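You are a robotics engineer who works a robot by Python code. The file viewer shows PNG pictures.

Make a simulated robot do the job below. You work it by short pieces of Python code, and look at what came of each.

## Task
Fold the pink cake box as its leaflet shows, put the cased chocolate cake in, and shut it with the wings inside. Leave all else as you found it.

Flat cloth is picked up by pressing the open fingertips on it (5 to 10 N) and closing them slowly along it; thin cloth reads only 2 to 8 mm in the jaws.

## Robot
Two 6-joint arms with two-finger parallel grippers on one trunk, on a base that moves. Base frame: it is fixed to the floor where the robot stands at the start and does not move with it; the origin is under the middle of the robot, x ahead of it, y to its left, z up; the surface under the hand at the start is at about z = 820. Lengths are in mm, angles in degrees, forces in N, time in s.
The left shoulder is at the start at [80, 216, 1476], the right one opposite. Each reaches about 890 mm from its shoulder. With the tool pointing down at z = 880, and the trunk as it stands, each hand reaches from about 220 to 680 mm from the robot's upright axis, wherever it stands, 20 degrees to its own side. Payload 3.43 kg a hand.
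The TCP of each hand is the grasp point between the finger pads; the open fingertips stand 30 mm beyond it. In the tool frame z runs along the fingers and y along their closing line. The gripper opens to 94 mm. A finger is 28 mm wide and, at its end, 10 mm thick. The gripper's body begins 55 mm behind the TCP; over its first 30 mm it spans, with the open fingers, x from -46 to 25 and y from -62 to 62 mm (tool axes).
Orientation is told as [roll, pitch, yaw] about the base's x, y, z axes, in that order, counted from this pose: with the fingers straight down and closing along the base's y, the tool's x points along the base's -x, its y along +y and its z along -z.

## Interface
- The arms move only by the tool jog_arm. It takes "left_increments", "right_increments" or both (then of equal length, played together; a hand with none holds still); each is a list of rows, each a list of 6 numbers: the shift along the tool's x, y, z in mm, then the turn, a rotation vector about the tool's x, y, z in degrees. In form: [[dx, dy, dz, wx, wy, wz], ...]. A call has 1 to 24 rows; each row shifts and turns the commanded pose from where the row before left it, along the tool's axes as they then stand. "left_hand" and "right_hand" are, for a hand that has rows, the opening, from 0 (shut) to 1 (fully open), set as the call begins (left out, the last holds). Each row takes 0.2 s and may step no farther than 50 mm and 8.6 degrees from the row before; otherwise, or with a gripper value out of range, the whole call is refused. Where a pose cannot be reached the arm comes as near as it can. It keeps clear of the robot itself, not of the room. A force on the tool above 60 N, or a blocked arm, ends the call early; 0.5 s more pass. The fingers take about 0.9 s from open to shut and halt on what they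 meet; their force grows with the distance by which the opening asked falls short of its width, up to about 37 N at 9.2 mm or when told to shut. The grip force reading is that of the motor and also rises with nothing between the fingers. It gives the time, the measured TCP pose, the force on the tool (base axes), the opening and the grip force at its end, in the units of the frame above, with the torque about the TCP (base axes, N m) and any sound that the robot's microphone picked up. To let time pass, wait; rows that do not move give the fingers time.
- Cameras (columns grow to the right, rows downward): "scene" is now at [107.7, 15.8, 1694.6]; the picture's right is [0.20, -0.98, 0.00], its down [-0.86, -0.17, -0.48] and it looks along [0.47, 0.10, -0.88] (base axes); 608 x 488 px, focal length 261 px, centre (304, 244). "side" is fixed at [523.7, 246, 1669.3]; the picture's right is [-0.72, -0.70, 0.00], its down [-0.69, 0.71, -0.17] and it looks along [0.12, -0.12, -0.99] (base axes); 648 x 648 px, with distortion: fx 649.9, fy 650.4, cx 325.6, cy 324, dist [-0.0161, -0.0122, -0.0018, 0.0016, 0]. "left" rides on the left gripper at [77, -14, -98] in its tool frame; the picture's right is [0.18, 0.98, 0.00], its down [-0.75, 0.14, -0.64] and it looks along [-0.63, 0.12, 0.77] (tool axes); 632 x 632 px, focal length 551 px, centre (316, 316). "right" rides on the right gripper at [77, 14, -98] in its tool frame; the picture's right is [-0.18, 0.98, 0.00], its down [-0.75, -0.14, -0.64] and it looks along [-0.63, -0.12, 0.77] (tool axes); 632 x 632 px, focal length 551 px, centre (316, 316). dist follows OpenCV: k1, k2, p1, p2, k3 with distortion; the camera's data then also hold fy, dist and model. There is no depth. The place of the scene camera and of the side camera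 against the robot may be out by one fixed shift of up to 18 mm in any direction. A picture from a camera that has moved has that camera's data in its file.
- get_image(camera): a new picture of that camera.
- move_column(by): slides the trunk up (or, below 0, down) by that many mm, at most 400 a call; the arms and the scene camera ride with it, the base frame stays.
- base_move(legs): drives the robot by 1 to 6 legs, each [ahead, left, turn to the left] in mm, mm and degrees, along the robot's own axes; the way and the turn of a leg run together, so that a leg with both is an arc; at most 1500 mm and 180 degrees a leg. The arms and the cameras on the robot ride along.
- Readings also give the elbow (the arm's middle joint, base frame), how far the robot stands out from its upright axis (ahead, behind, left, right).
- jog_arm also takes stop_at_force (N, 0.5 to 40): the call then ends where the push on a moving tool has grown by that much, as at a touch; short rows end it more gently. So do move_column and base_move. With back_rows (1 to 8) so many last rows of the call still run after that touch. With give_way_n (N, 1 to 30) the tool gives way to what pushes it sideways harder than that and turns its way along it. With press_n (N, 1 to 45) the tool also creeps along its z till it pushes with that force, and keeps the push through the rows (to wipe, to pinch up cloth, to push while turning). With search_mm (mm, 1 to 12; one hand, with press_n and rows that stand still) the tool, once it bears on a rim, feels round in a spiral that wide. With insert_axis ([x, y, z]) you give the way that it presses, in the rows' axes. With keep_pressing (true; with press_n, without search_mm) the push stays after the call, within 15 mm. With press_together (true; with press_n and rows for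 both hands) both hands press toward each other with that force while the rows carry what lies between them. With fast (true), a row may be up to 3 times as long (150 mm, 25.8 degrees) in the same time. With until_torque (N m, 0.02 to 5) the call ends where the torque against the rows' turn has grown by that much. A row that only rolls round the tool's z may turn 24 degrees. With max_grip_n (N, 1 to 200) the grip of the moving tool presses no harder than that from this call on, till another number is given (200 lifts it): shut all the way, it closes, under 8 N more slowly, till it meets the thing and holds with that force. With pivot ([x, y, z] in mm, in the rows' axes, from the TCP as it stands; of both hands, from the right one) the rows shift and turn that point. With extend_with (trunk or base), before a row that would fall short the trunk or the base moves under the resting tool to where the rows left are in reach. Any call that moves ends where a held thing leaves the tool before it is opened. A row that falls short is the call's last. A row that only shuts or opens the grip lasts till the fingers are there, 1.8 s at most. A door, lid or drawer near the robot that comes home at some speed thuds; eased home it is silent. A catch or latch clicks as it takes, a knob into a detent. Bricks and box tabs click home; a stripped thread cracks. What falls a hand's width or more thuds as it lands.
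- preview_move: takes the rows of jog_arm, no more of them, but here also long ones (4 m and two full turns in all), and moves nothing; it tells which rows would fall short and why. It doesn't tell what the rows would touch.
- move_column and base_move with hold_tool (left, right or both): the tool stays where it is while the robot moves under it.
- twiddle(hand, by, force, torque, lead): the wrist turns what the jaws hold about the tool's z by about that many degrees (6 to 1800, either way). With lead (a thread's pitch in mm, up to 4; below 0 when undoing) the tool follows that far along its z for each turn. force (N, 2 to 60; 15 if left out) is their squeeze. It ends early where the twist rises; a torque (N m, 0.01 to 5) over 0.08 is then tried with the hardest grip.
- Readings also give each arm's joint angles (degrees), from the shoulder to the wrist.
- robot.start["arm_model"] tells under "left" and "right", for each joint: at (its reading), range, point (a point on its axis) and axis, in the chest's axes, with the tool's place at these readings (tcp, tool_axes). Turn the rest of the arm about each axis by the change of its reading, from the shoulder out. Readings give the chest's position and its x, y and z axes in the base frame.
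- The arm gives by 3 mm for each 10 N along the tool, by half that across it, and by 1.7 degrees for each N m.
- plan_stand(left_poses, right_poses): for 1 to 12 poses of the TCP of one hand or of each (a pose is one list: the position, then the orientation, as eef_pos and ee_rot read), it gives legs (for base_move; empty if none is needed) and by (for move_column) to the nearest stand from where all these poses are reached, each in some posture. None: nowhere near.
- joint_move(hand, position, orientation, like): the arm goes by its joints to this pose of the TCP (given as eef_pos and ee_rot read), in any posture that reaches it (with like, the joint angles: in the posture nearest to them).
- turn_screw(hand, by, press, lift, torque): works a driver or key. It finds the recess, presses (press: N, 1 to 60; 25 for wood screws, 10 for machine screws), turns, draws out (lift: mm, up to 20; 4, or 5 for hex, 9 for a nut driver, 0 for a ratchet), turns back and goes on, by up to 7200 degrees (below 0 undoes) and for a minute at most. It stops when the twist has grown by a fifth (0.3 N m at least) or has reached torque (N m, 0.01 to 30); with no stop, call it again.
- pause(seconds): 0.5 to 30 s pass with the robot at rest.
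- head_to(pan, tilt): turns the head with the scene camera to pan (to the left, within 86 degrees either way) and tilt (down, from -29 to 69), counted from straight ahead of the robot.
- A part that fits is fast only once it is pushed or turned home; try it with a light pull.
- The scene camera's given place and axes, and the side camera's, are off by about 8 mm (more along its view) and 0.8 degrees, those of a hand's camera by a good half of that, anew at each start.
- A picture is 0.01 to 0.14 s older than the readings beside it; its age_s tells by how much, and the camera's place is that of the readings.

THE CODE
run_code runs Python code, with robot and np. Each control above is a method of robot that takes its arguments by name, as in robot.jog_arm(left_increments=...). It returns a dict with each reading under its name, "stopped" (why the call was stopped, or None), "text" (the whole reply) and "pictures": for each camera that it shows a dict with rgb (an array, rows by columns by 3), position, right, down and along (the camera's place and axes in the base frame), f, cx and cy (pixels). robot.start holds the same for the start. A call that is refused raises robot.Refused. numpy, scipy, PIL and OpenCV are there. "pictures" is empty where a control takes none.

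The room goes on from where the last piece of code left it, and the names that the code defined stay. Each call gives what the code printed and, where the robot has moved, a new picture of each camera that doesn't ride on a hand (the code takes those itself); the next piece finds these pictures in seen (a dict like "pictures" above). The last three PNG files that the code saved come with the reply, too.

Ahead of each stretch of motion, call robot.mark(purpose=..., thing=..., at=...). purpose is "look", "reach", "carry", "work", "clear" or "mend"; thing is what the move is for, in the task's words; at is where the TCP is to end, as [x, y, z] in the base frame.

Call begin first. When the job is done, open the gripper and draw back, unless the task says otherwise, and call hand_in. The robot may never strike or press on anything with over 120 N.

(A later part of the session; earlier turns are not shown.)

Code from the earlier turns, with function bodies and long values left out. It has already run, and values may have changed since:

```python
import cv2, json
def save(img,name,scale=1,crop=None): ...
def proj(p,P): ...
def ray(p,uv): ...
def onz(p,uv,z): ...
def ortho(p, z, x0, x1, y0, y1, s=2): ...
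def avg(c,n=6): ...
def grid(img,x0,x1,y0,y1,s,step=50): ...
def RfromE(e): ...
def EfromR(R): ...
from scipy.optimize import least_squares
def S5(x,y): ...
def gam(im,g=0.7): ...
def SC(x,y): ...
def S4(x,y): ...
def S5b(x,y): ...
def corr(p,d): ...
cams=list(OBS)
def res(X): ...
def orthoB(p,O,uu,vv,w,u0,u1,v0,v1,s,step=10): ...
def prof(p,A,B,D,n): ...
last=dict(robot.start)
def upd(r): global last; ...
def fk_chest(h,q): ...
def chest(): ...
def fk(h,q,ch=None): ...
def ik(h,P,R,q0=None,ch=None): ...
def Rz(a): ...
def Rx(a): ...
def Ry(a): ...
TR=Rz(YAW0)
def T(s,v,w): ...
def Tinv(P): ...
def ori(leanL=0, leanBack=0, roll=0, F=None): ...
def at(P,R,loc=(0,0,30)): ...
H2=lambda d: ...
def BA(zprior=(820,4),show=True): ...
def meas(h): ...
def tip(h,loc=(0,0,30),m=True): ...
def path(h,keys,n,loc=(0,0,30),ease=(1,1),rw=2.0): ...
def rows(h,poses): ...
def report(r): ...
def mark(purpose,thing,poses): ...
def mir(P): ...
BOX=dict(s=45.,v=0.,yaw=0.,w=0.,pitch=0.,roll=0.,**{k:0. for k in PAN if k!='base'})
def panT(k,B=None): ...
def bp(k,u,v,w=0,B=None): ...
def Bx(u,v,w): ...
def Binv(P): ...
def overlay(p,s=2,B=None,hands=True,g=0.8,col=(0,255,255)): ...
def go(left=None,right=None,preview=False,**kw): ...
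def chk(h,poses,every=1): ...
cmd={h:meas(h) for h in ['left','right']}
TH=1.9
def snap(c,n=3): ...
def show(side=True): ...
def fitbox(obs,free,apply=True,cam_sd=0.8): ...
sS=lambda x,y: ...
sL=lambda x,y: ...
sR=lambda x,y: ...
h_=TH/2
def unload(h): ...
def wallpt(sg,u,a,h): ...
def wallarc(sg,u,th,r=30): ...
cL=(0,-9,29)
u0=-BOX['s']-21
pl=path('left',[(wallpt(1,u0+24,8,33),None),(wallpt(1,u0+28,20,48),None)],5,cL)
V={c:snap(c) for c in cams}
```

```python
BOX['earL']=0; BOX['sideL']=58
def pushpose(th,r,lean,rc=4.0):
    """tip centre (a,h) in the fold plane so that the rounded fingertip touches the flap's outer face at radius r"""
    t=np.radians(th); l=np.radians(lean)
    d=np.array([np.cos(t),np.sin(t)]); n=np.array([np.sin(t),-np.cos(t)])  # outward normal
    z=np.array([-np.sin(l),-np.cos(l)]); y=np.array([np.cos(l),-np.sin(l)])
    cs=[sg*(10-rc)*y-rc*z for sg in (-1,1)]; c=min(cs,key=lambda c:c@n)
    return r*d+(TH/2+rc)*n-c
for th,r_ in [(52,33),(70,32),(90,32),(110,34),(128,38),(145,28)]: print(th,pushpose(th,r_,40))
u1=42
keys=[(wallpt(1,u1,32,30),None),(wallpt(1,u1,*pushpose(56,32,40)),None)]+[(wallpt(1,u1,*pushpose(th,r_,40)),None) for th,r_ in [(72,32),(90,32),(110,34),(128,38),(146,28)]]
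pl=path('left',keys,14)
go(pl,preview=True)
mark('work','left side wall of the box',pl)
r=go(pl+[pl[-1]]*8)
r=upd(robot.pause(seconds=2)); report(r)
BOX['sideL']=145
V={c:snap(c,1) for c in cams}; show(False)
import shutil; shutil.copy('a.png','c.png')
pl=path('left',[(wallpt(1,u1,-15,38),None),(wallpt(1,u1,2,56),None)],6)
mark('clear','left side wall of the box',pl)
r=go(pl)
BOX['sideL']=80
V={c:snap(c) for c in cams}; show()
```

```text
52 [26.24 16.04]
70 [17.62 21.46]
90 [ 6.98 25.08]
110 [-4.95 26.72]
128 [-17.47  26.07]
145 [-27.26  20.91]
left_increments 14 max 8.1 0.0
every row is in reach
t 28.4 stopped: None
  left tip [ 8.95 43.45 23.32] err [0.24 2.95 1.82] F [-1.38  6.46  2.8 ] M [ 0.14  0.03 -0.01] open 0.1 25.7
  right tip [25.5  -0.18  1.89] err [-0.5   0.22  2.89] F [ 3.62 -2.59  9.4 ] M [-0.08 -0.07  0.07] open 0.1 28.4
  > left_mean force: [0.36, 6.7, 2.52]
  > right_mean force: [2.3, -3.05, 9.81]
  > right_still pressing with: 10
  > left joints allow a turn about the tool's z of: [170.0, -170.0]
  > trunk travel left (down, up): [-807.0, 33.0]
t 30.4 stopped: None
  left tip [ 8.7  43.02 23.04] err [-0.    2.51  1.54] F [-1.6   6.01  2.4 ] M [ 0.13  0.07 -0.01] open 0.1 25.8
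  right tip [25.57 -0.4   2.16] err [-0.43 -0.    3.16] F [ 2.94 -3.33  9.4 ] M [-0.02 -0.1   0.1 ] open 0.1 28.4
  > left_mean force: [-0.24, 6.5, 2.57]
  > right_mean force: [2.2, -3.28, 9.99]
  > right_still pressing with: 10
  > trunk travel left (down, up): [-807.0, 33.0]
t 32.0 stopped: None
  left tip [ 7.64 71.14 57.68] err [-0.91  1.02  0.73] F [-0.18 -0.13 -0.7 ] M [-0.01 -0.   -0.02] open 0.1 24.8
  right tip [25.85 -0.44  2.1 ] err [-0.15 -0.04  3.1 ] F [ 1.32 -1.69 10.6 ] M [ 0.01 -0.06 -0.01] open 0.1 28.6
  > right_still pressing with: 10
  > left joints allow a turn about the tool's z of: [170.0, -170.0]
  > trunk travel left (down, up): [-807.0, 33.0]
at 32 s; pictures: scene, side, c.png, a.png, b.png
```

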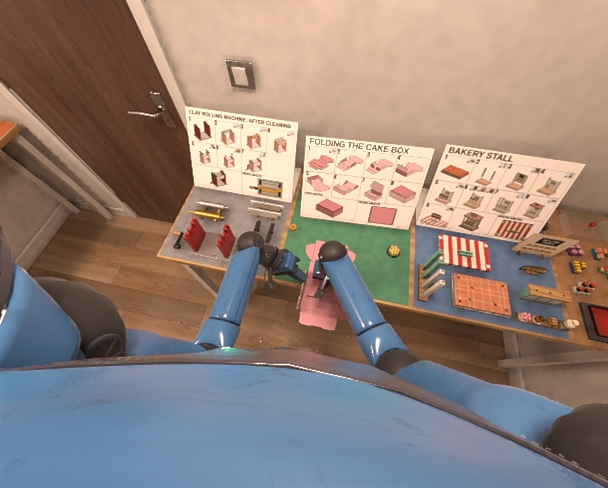

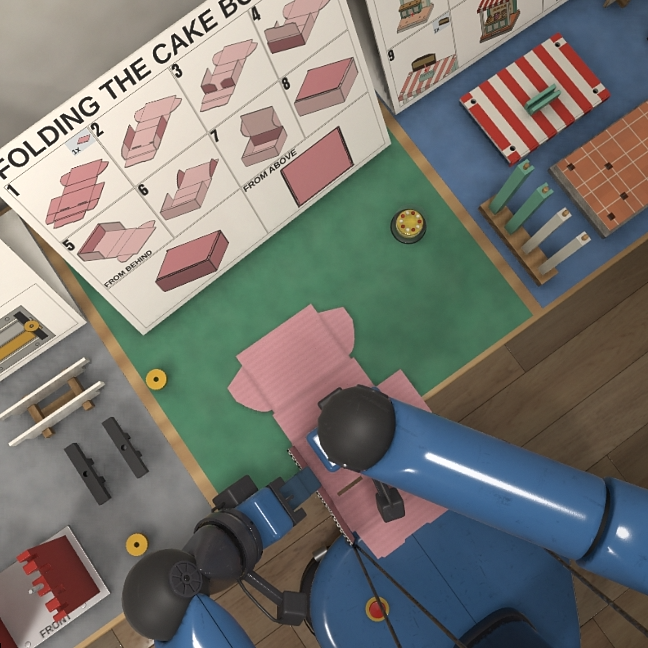

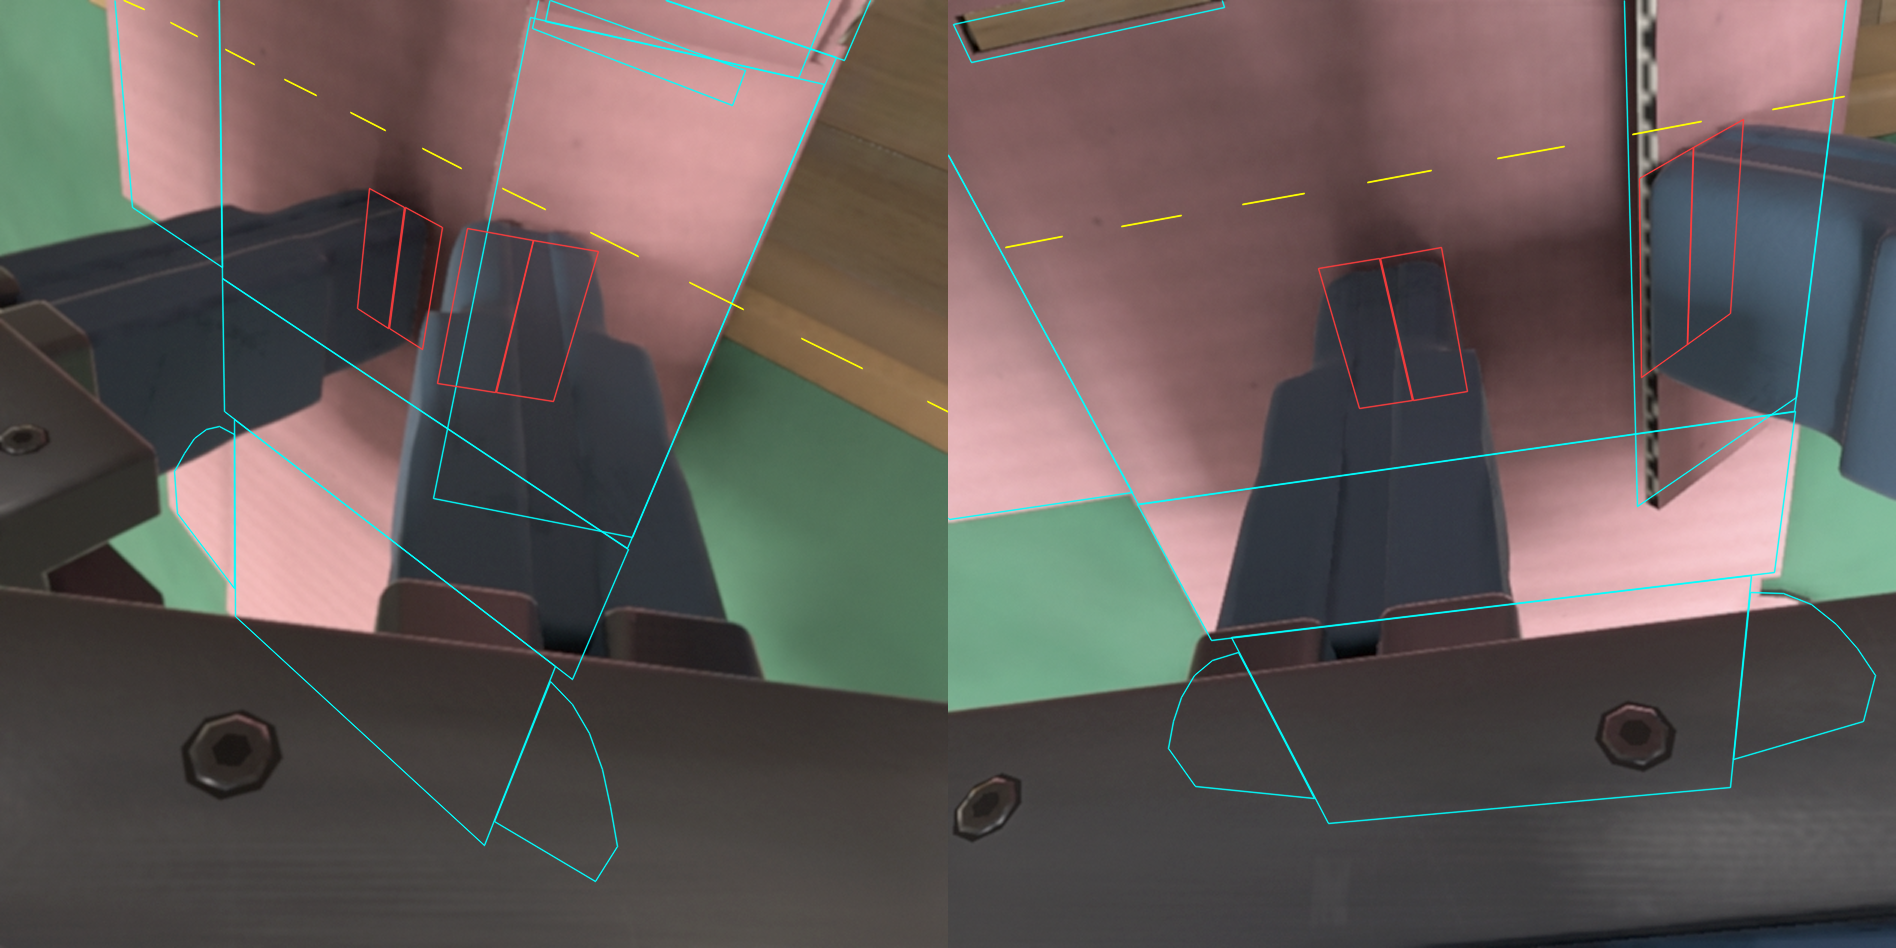

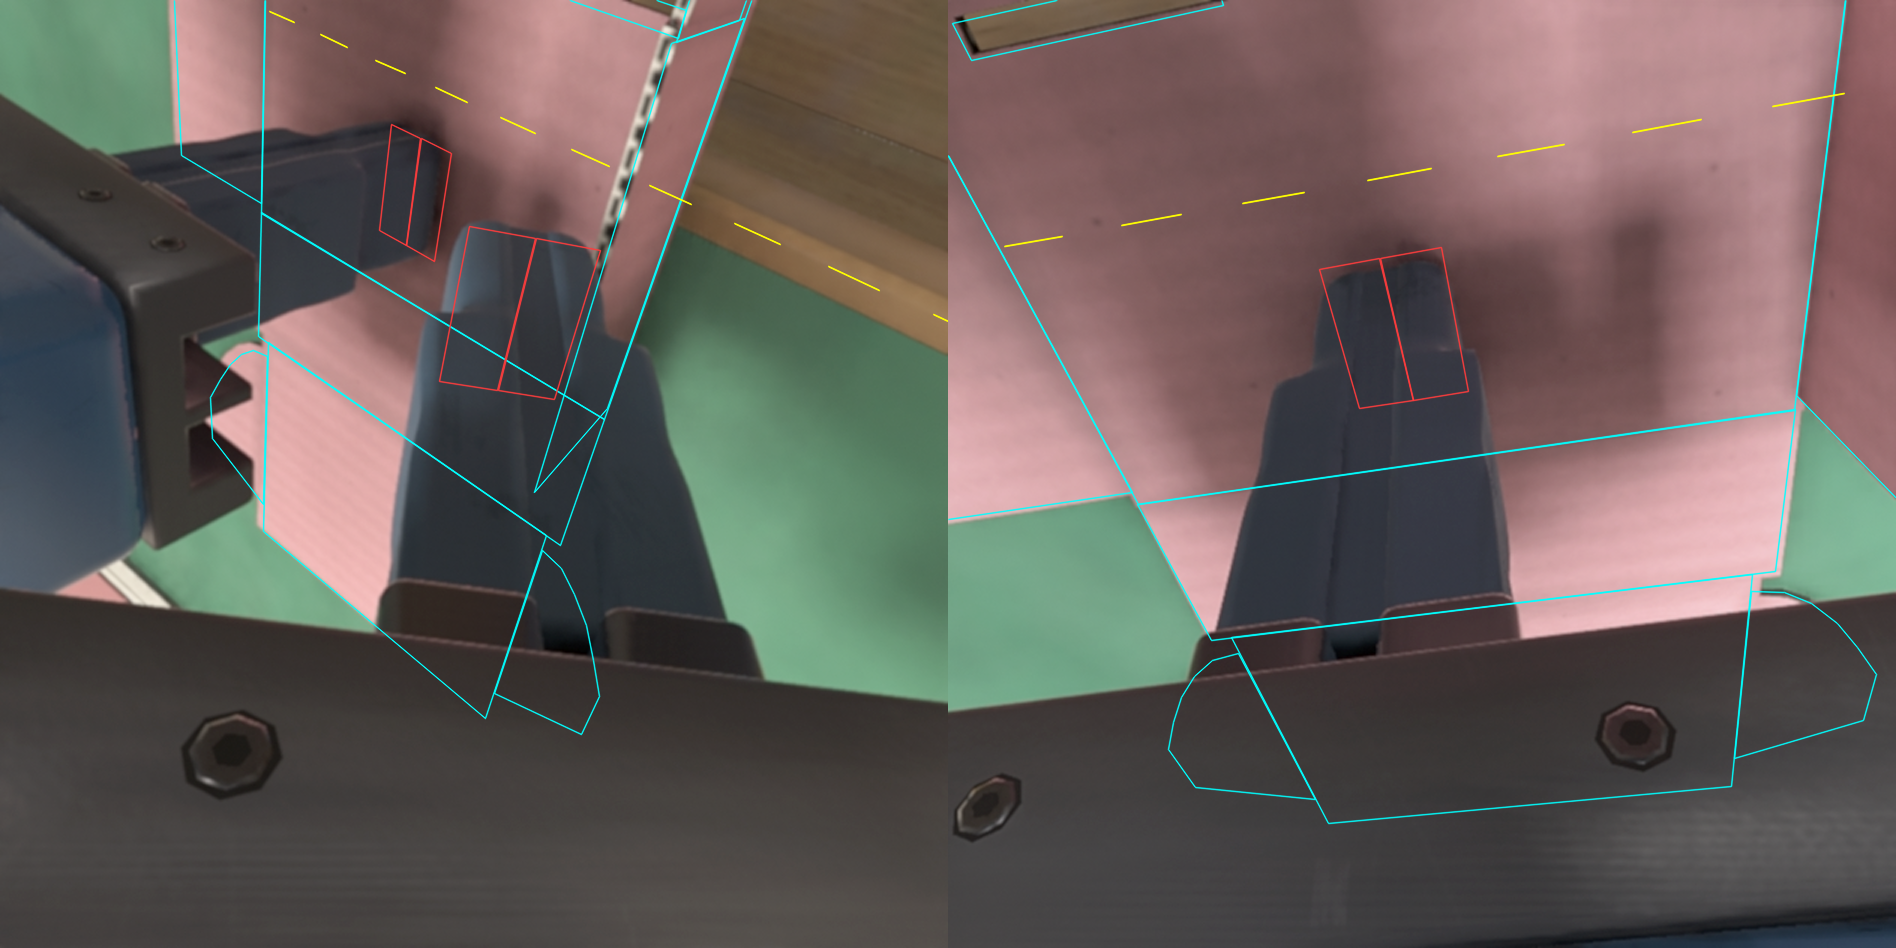

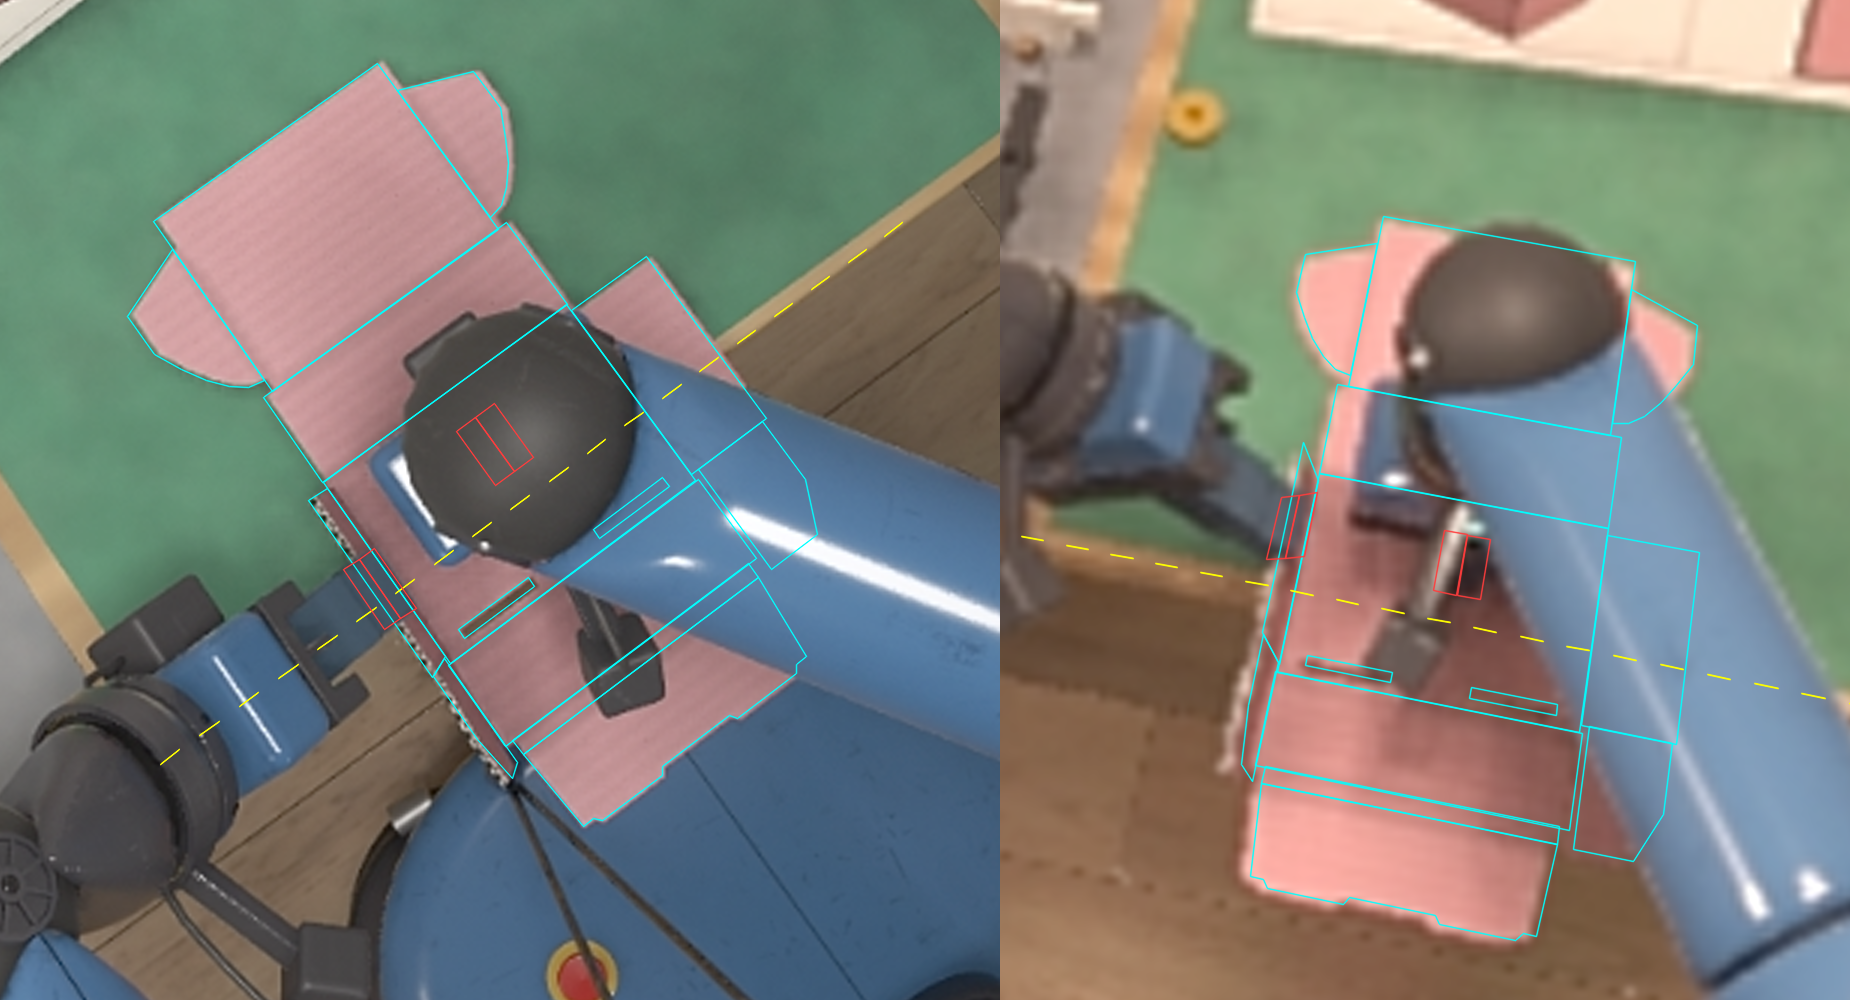

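```python
BOX['sideL']=80; BOX['earL']=-4; BOX['v']=3.3
def down_axis(h): return [round(float(x),4) for x in cmd[h][1].T@np.array([0,0,-1.])]
def hold(h,n=10,rows_=4):
    P0,R0_=cmd[h]; ps=[cmd[h]]*rows_
    r=go(**{h:ps},press_n=n,keep_pressing=True,insert_axis=down_axis(h))
    P=P0.copy(); P[2]=unload(h)[0][2]; cmd[h]=(P,R0_); return r
cR=(0,9,29); u0=-BOX['s']-21
pr=path('right',[(T(22,-5,22),ori(-4)),(T(-15,-75,30),ori(-30)),(wallpt(-1,u0,54,10),ori(-40))],11,cR)
pl=[cmd['left']]*2+path('left',[(Bx(52,32,46),ori(30)),(Bx(58,8,9),ori(25))],9)
go(pl,pr,preview=True)
mark('reach','right side wall of the box',pr)
r=go(pl,pr)
robot.mark(purpose='work',thing='box base (hold it down)',at=[float(x) for x in cmd['left'][0]])
r=hold('left')
V={c:snap(c) for c in cams}; show()
```

```text
left_increments 11 max 12.3 3.0
right_increments 11 max 20.5 5.4
every row is in reach
t 34.7 stopped: None
  left tip [24.51 12.46  9.71] err [-0.35  0.85  0.71] F [ 0.41 -0.03  0.4 ] M [ 0.01 -0.01 -0.02] open 0.1 26.0
  right tip [ -21.71 -122.27    3.62] err [-1.33 -1.09 -0.78] F [ 0.3   0.56 -0.1 ] M [ 0.04 -0.    0.01] open 0.1 28.8
  > left joints allow a turn about the tool's z of: [180.0, -150.0]
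  > right joints allow a turn about the tool's z of: [180.0, -150.0]
  > trunk travel left (down, up): [-807.0, 33.0]
t 35.6 stopped: None
  left tip [24.79 11.71  5.13] err [0. 0. 0.] F [-0.2  2.2  9.6] M [ 0.02  0.04 -0.02] open 0.1 24.8
  right tip [ -23.42 -121.79    4.14] err [-3.03 -0.61 -0.26] F [-0.26  0.87  1.3 ] M [ 0.01 -0.01 -0.03] open 0.1 28.7
  > left_mean force: [0.01, 0.74, 4.69]
  > left_still pressing with: 10
  > right_mean force: [0.04, -0.06, -0.21]
  > left joints allow a turn about the tool's z of: [180.0, -160.0]
  > trunk travel left (down, up): [-807.0, 33.0]
at 36 s; pictures: scene, side, a.png, b.png
```

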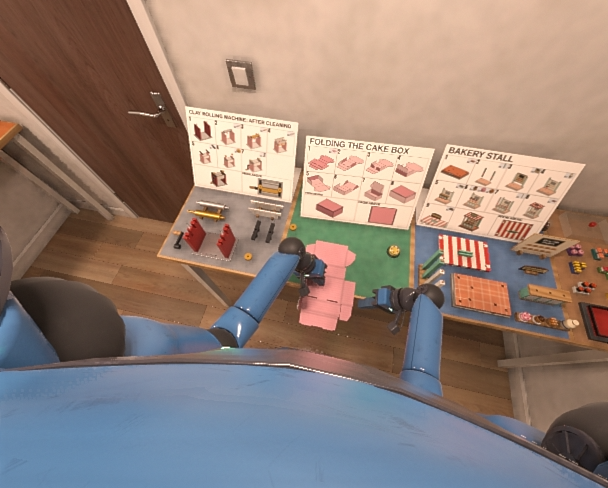

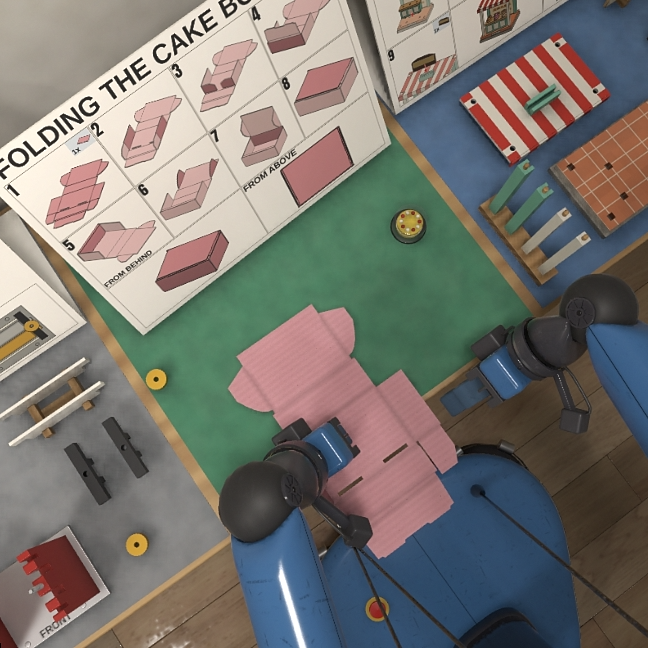

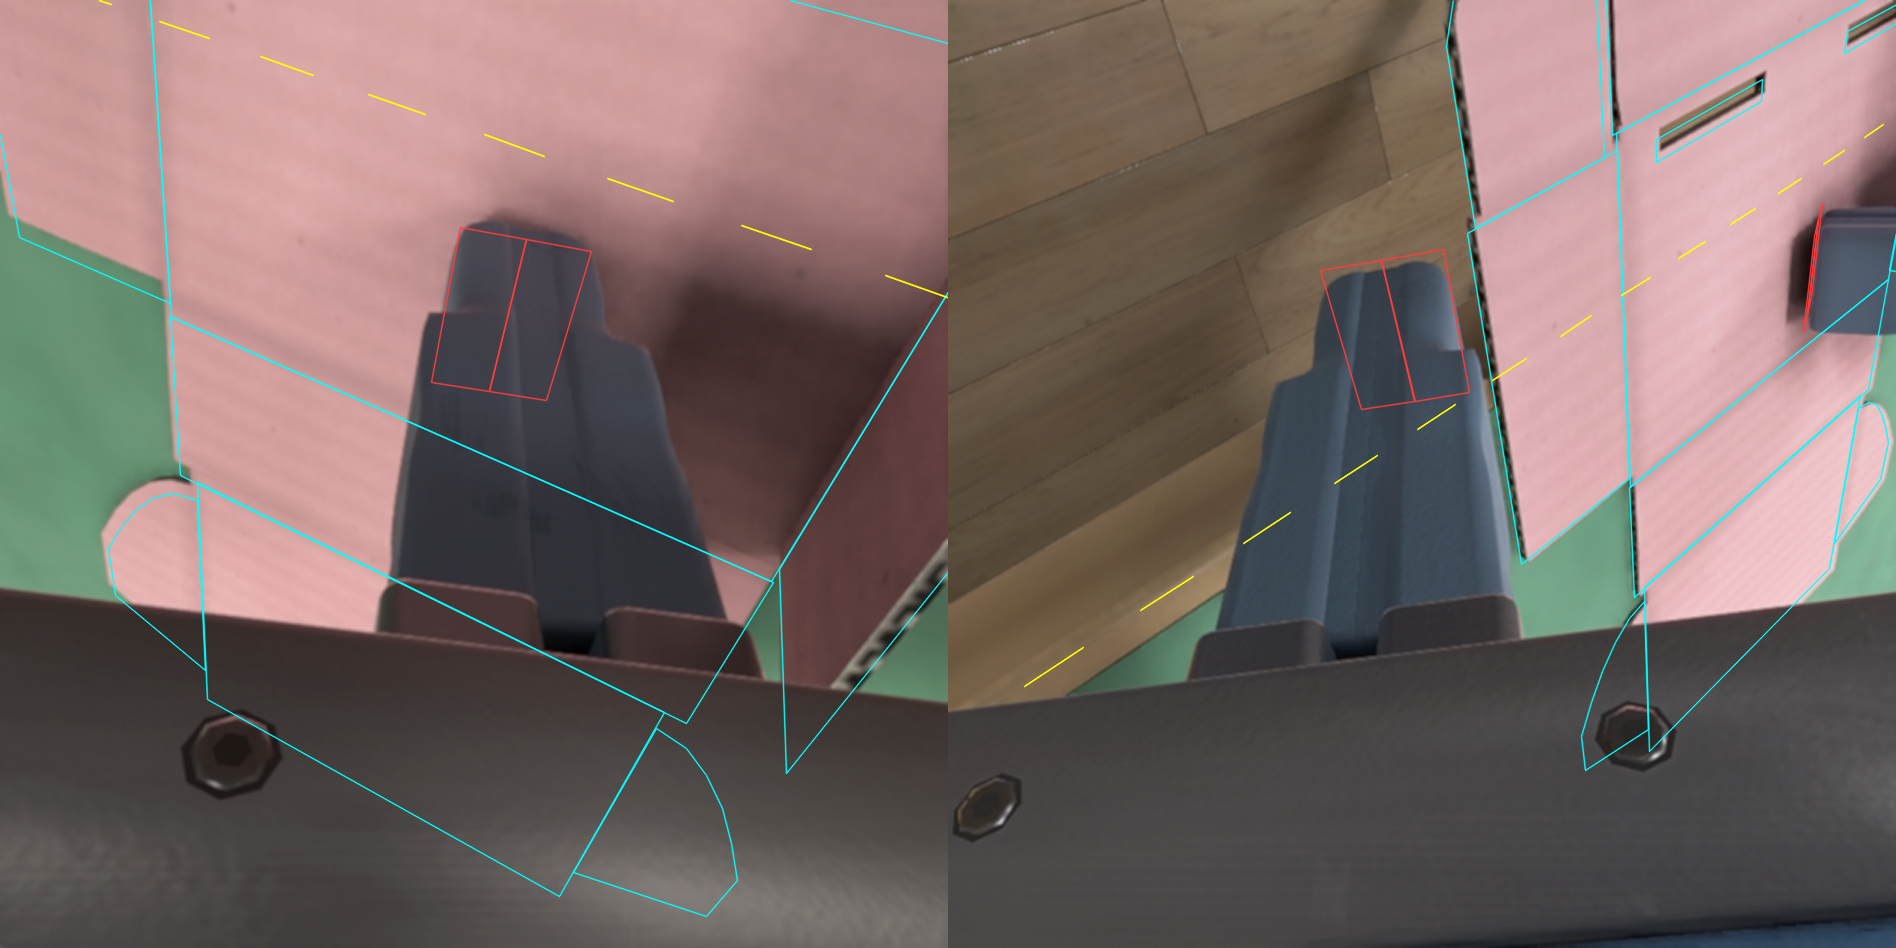

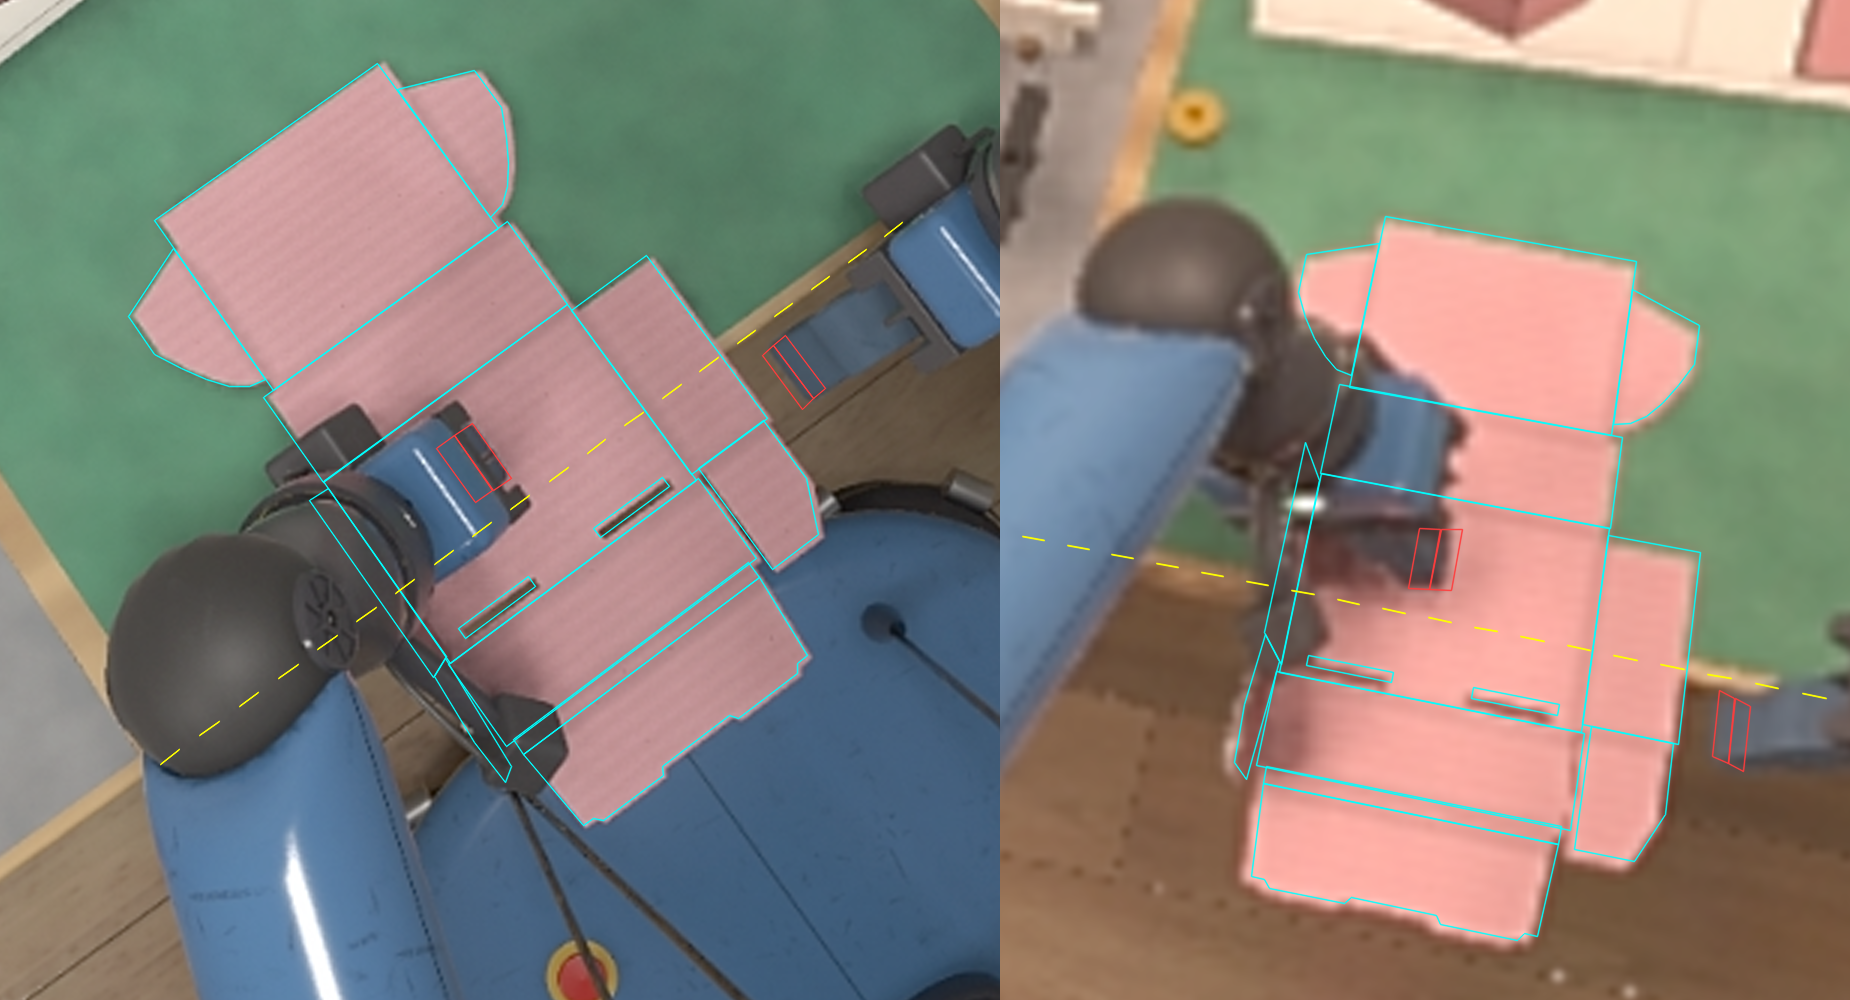

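```python
BOX.update(s=-33.6,v=2.8,yaw=0.1)
def fixcmd(h,d): cmd[h]=(cmd[h][0]+TR@np.array(d,float),cmd[h][1])
fixcmd('right',(-1.5,-0.7,-0.4)); fixcmd('left',(-0.3,0.6,0.4))
u0=-BOX['s']-21
p1=path('right',[(wallpt(-1,u0,31,-16),None)],4,cR)
mark('reach','right side wall of the box',p1)
r=go(None,p1)
keys=[(wallpt(-1,u0,36,-5),None),(wallpt(-1,u0,34,6),None),(wallpt(-1,u0+2,*pushpose(48,32,40)),None)]+[(wallpt(-1,u_,*pushpose(th,r_,40)),None) for th,r_,u_ in [(70,32,24),(90,32,34),(110,34,40),(128,38,42),(146,28,42)]]
pr=path('right',keys,18)
mark('work','right side wall of the box',pr)
r=go(None,pr+[pr[-1]]*6)
BOX['sideR']=142
V={c:snap(c,1) for c in ['left','right']}; show(False); shutil.copy('a.png','c.png')
pr=path('right',[(wallpt(-1,40,-15,38),None),(wallpt(-1,30,6,56),ori(-36))],6)
mark('clear','right side wall of the box',pr)
r=go(None,pr)
BOX['sideR']=80
V={c:snap(c) for c in cams}; show()
```

```text
t 36.7 stopped: None
  left tip [24.87 11.57  5.01] err [ 0.31 -0.63  2.28] F [-0.31  2.28  9.7 ] M [-0.01 -0.01  0.  ] open 0.1 25.8
  right tip [-21.31 -99.69 -22.9 ] err [-0.48 -0.96 -1.3 ] F [ 1.09 -0.41 -0.6 ] M [0.01 0.   0.01] open 0.1 29.6
  > left_still pressing with: 10
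  > right joints allow a turn about the tool's z of: [190.0, -150.0]
  > trunk travel left (down, up): [-807.0, 33.0]
t 41.6 stopped: None
  left tip [26.46 11.43  4.95] err [ 1.9  -0.77  2.23] F [1.76 3.17 9.5 ] M [ 0.03 -0.06  0.  ] open 0.1 25.4
  right tip [  7.15 -36.1   21.83] err [-1.31 -2.29  0.32] F [-0.98 -6.89  1.3 ] M [-0.13  0.04  0.06] open 0.1 28.6
  > left_mean force: [1.93, 2.02, 9.44]
  > left_still pressing with: 10
  > right_mean force: [-2.41, -7.01, 2.01]
  > right joints allow a turn about the tool's z of: [170.0, -170.0]
  > trunk travel left (down, up): [-807.0, 33.0]
t 43.2 stopped: None
  left tip [26.62 12.05  5.17] err [ 2.07 -0.16  2.45] F [2.02 0.06 9.5 ] M [ 0.01 -0.02  0.02] open 0.1 25.6
  right tip [ -3.82 -67.29  56.99] err [-0.34  0.16  0.04] F [-0.17 -0.74 -0.3 ] M [ 0.03 -0.02  0.02] open 0.1 28.7
  > left_still pressing with: 10
  > right joints allow a turn about the tool's z of: [170.0, -170.0]
  > trunk travel left (down, up): [-807.0, 33.0]
at 43 s; pictures: scene, side, c.png, a.png, b.png
```

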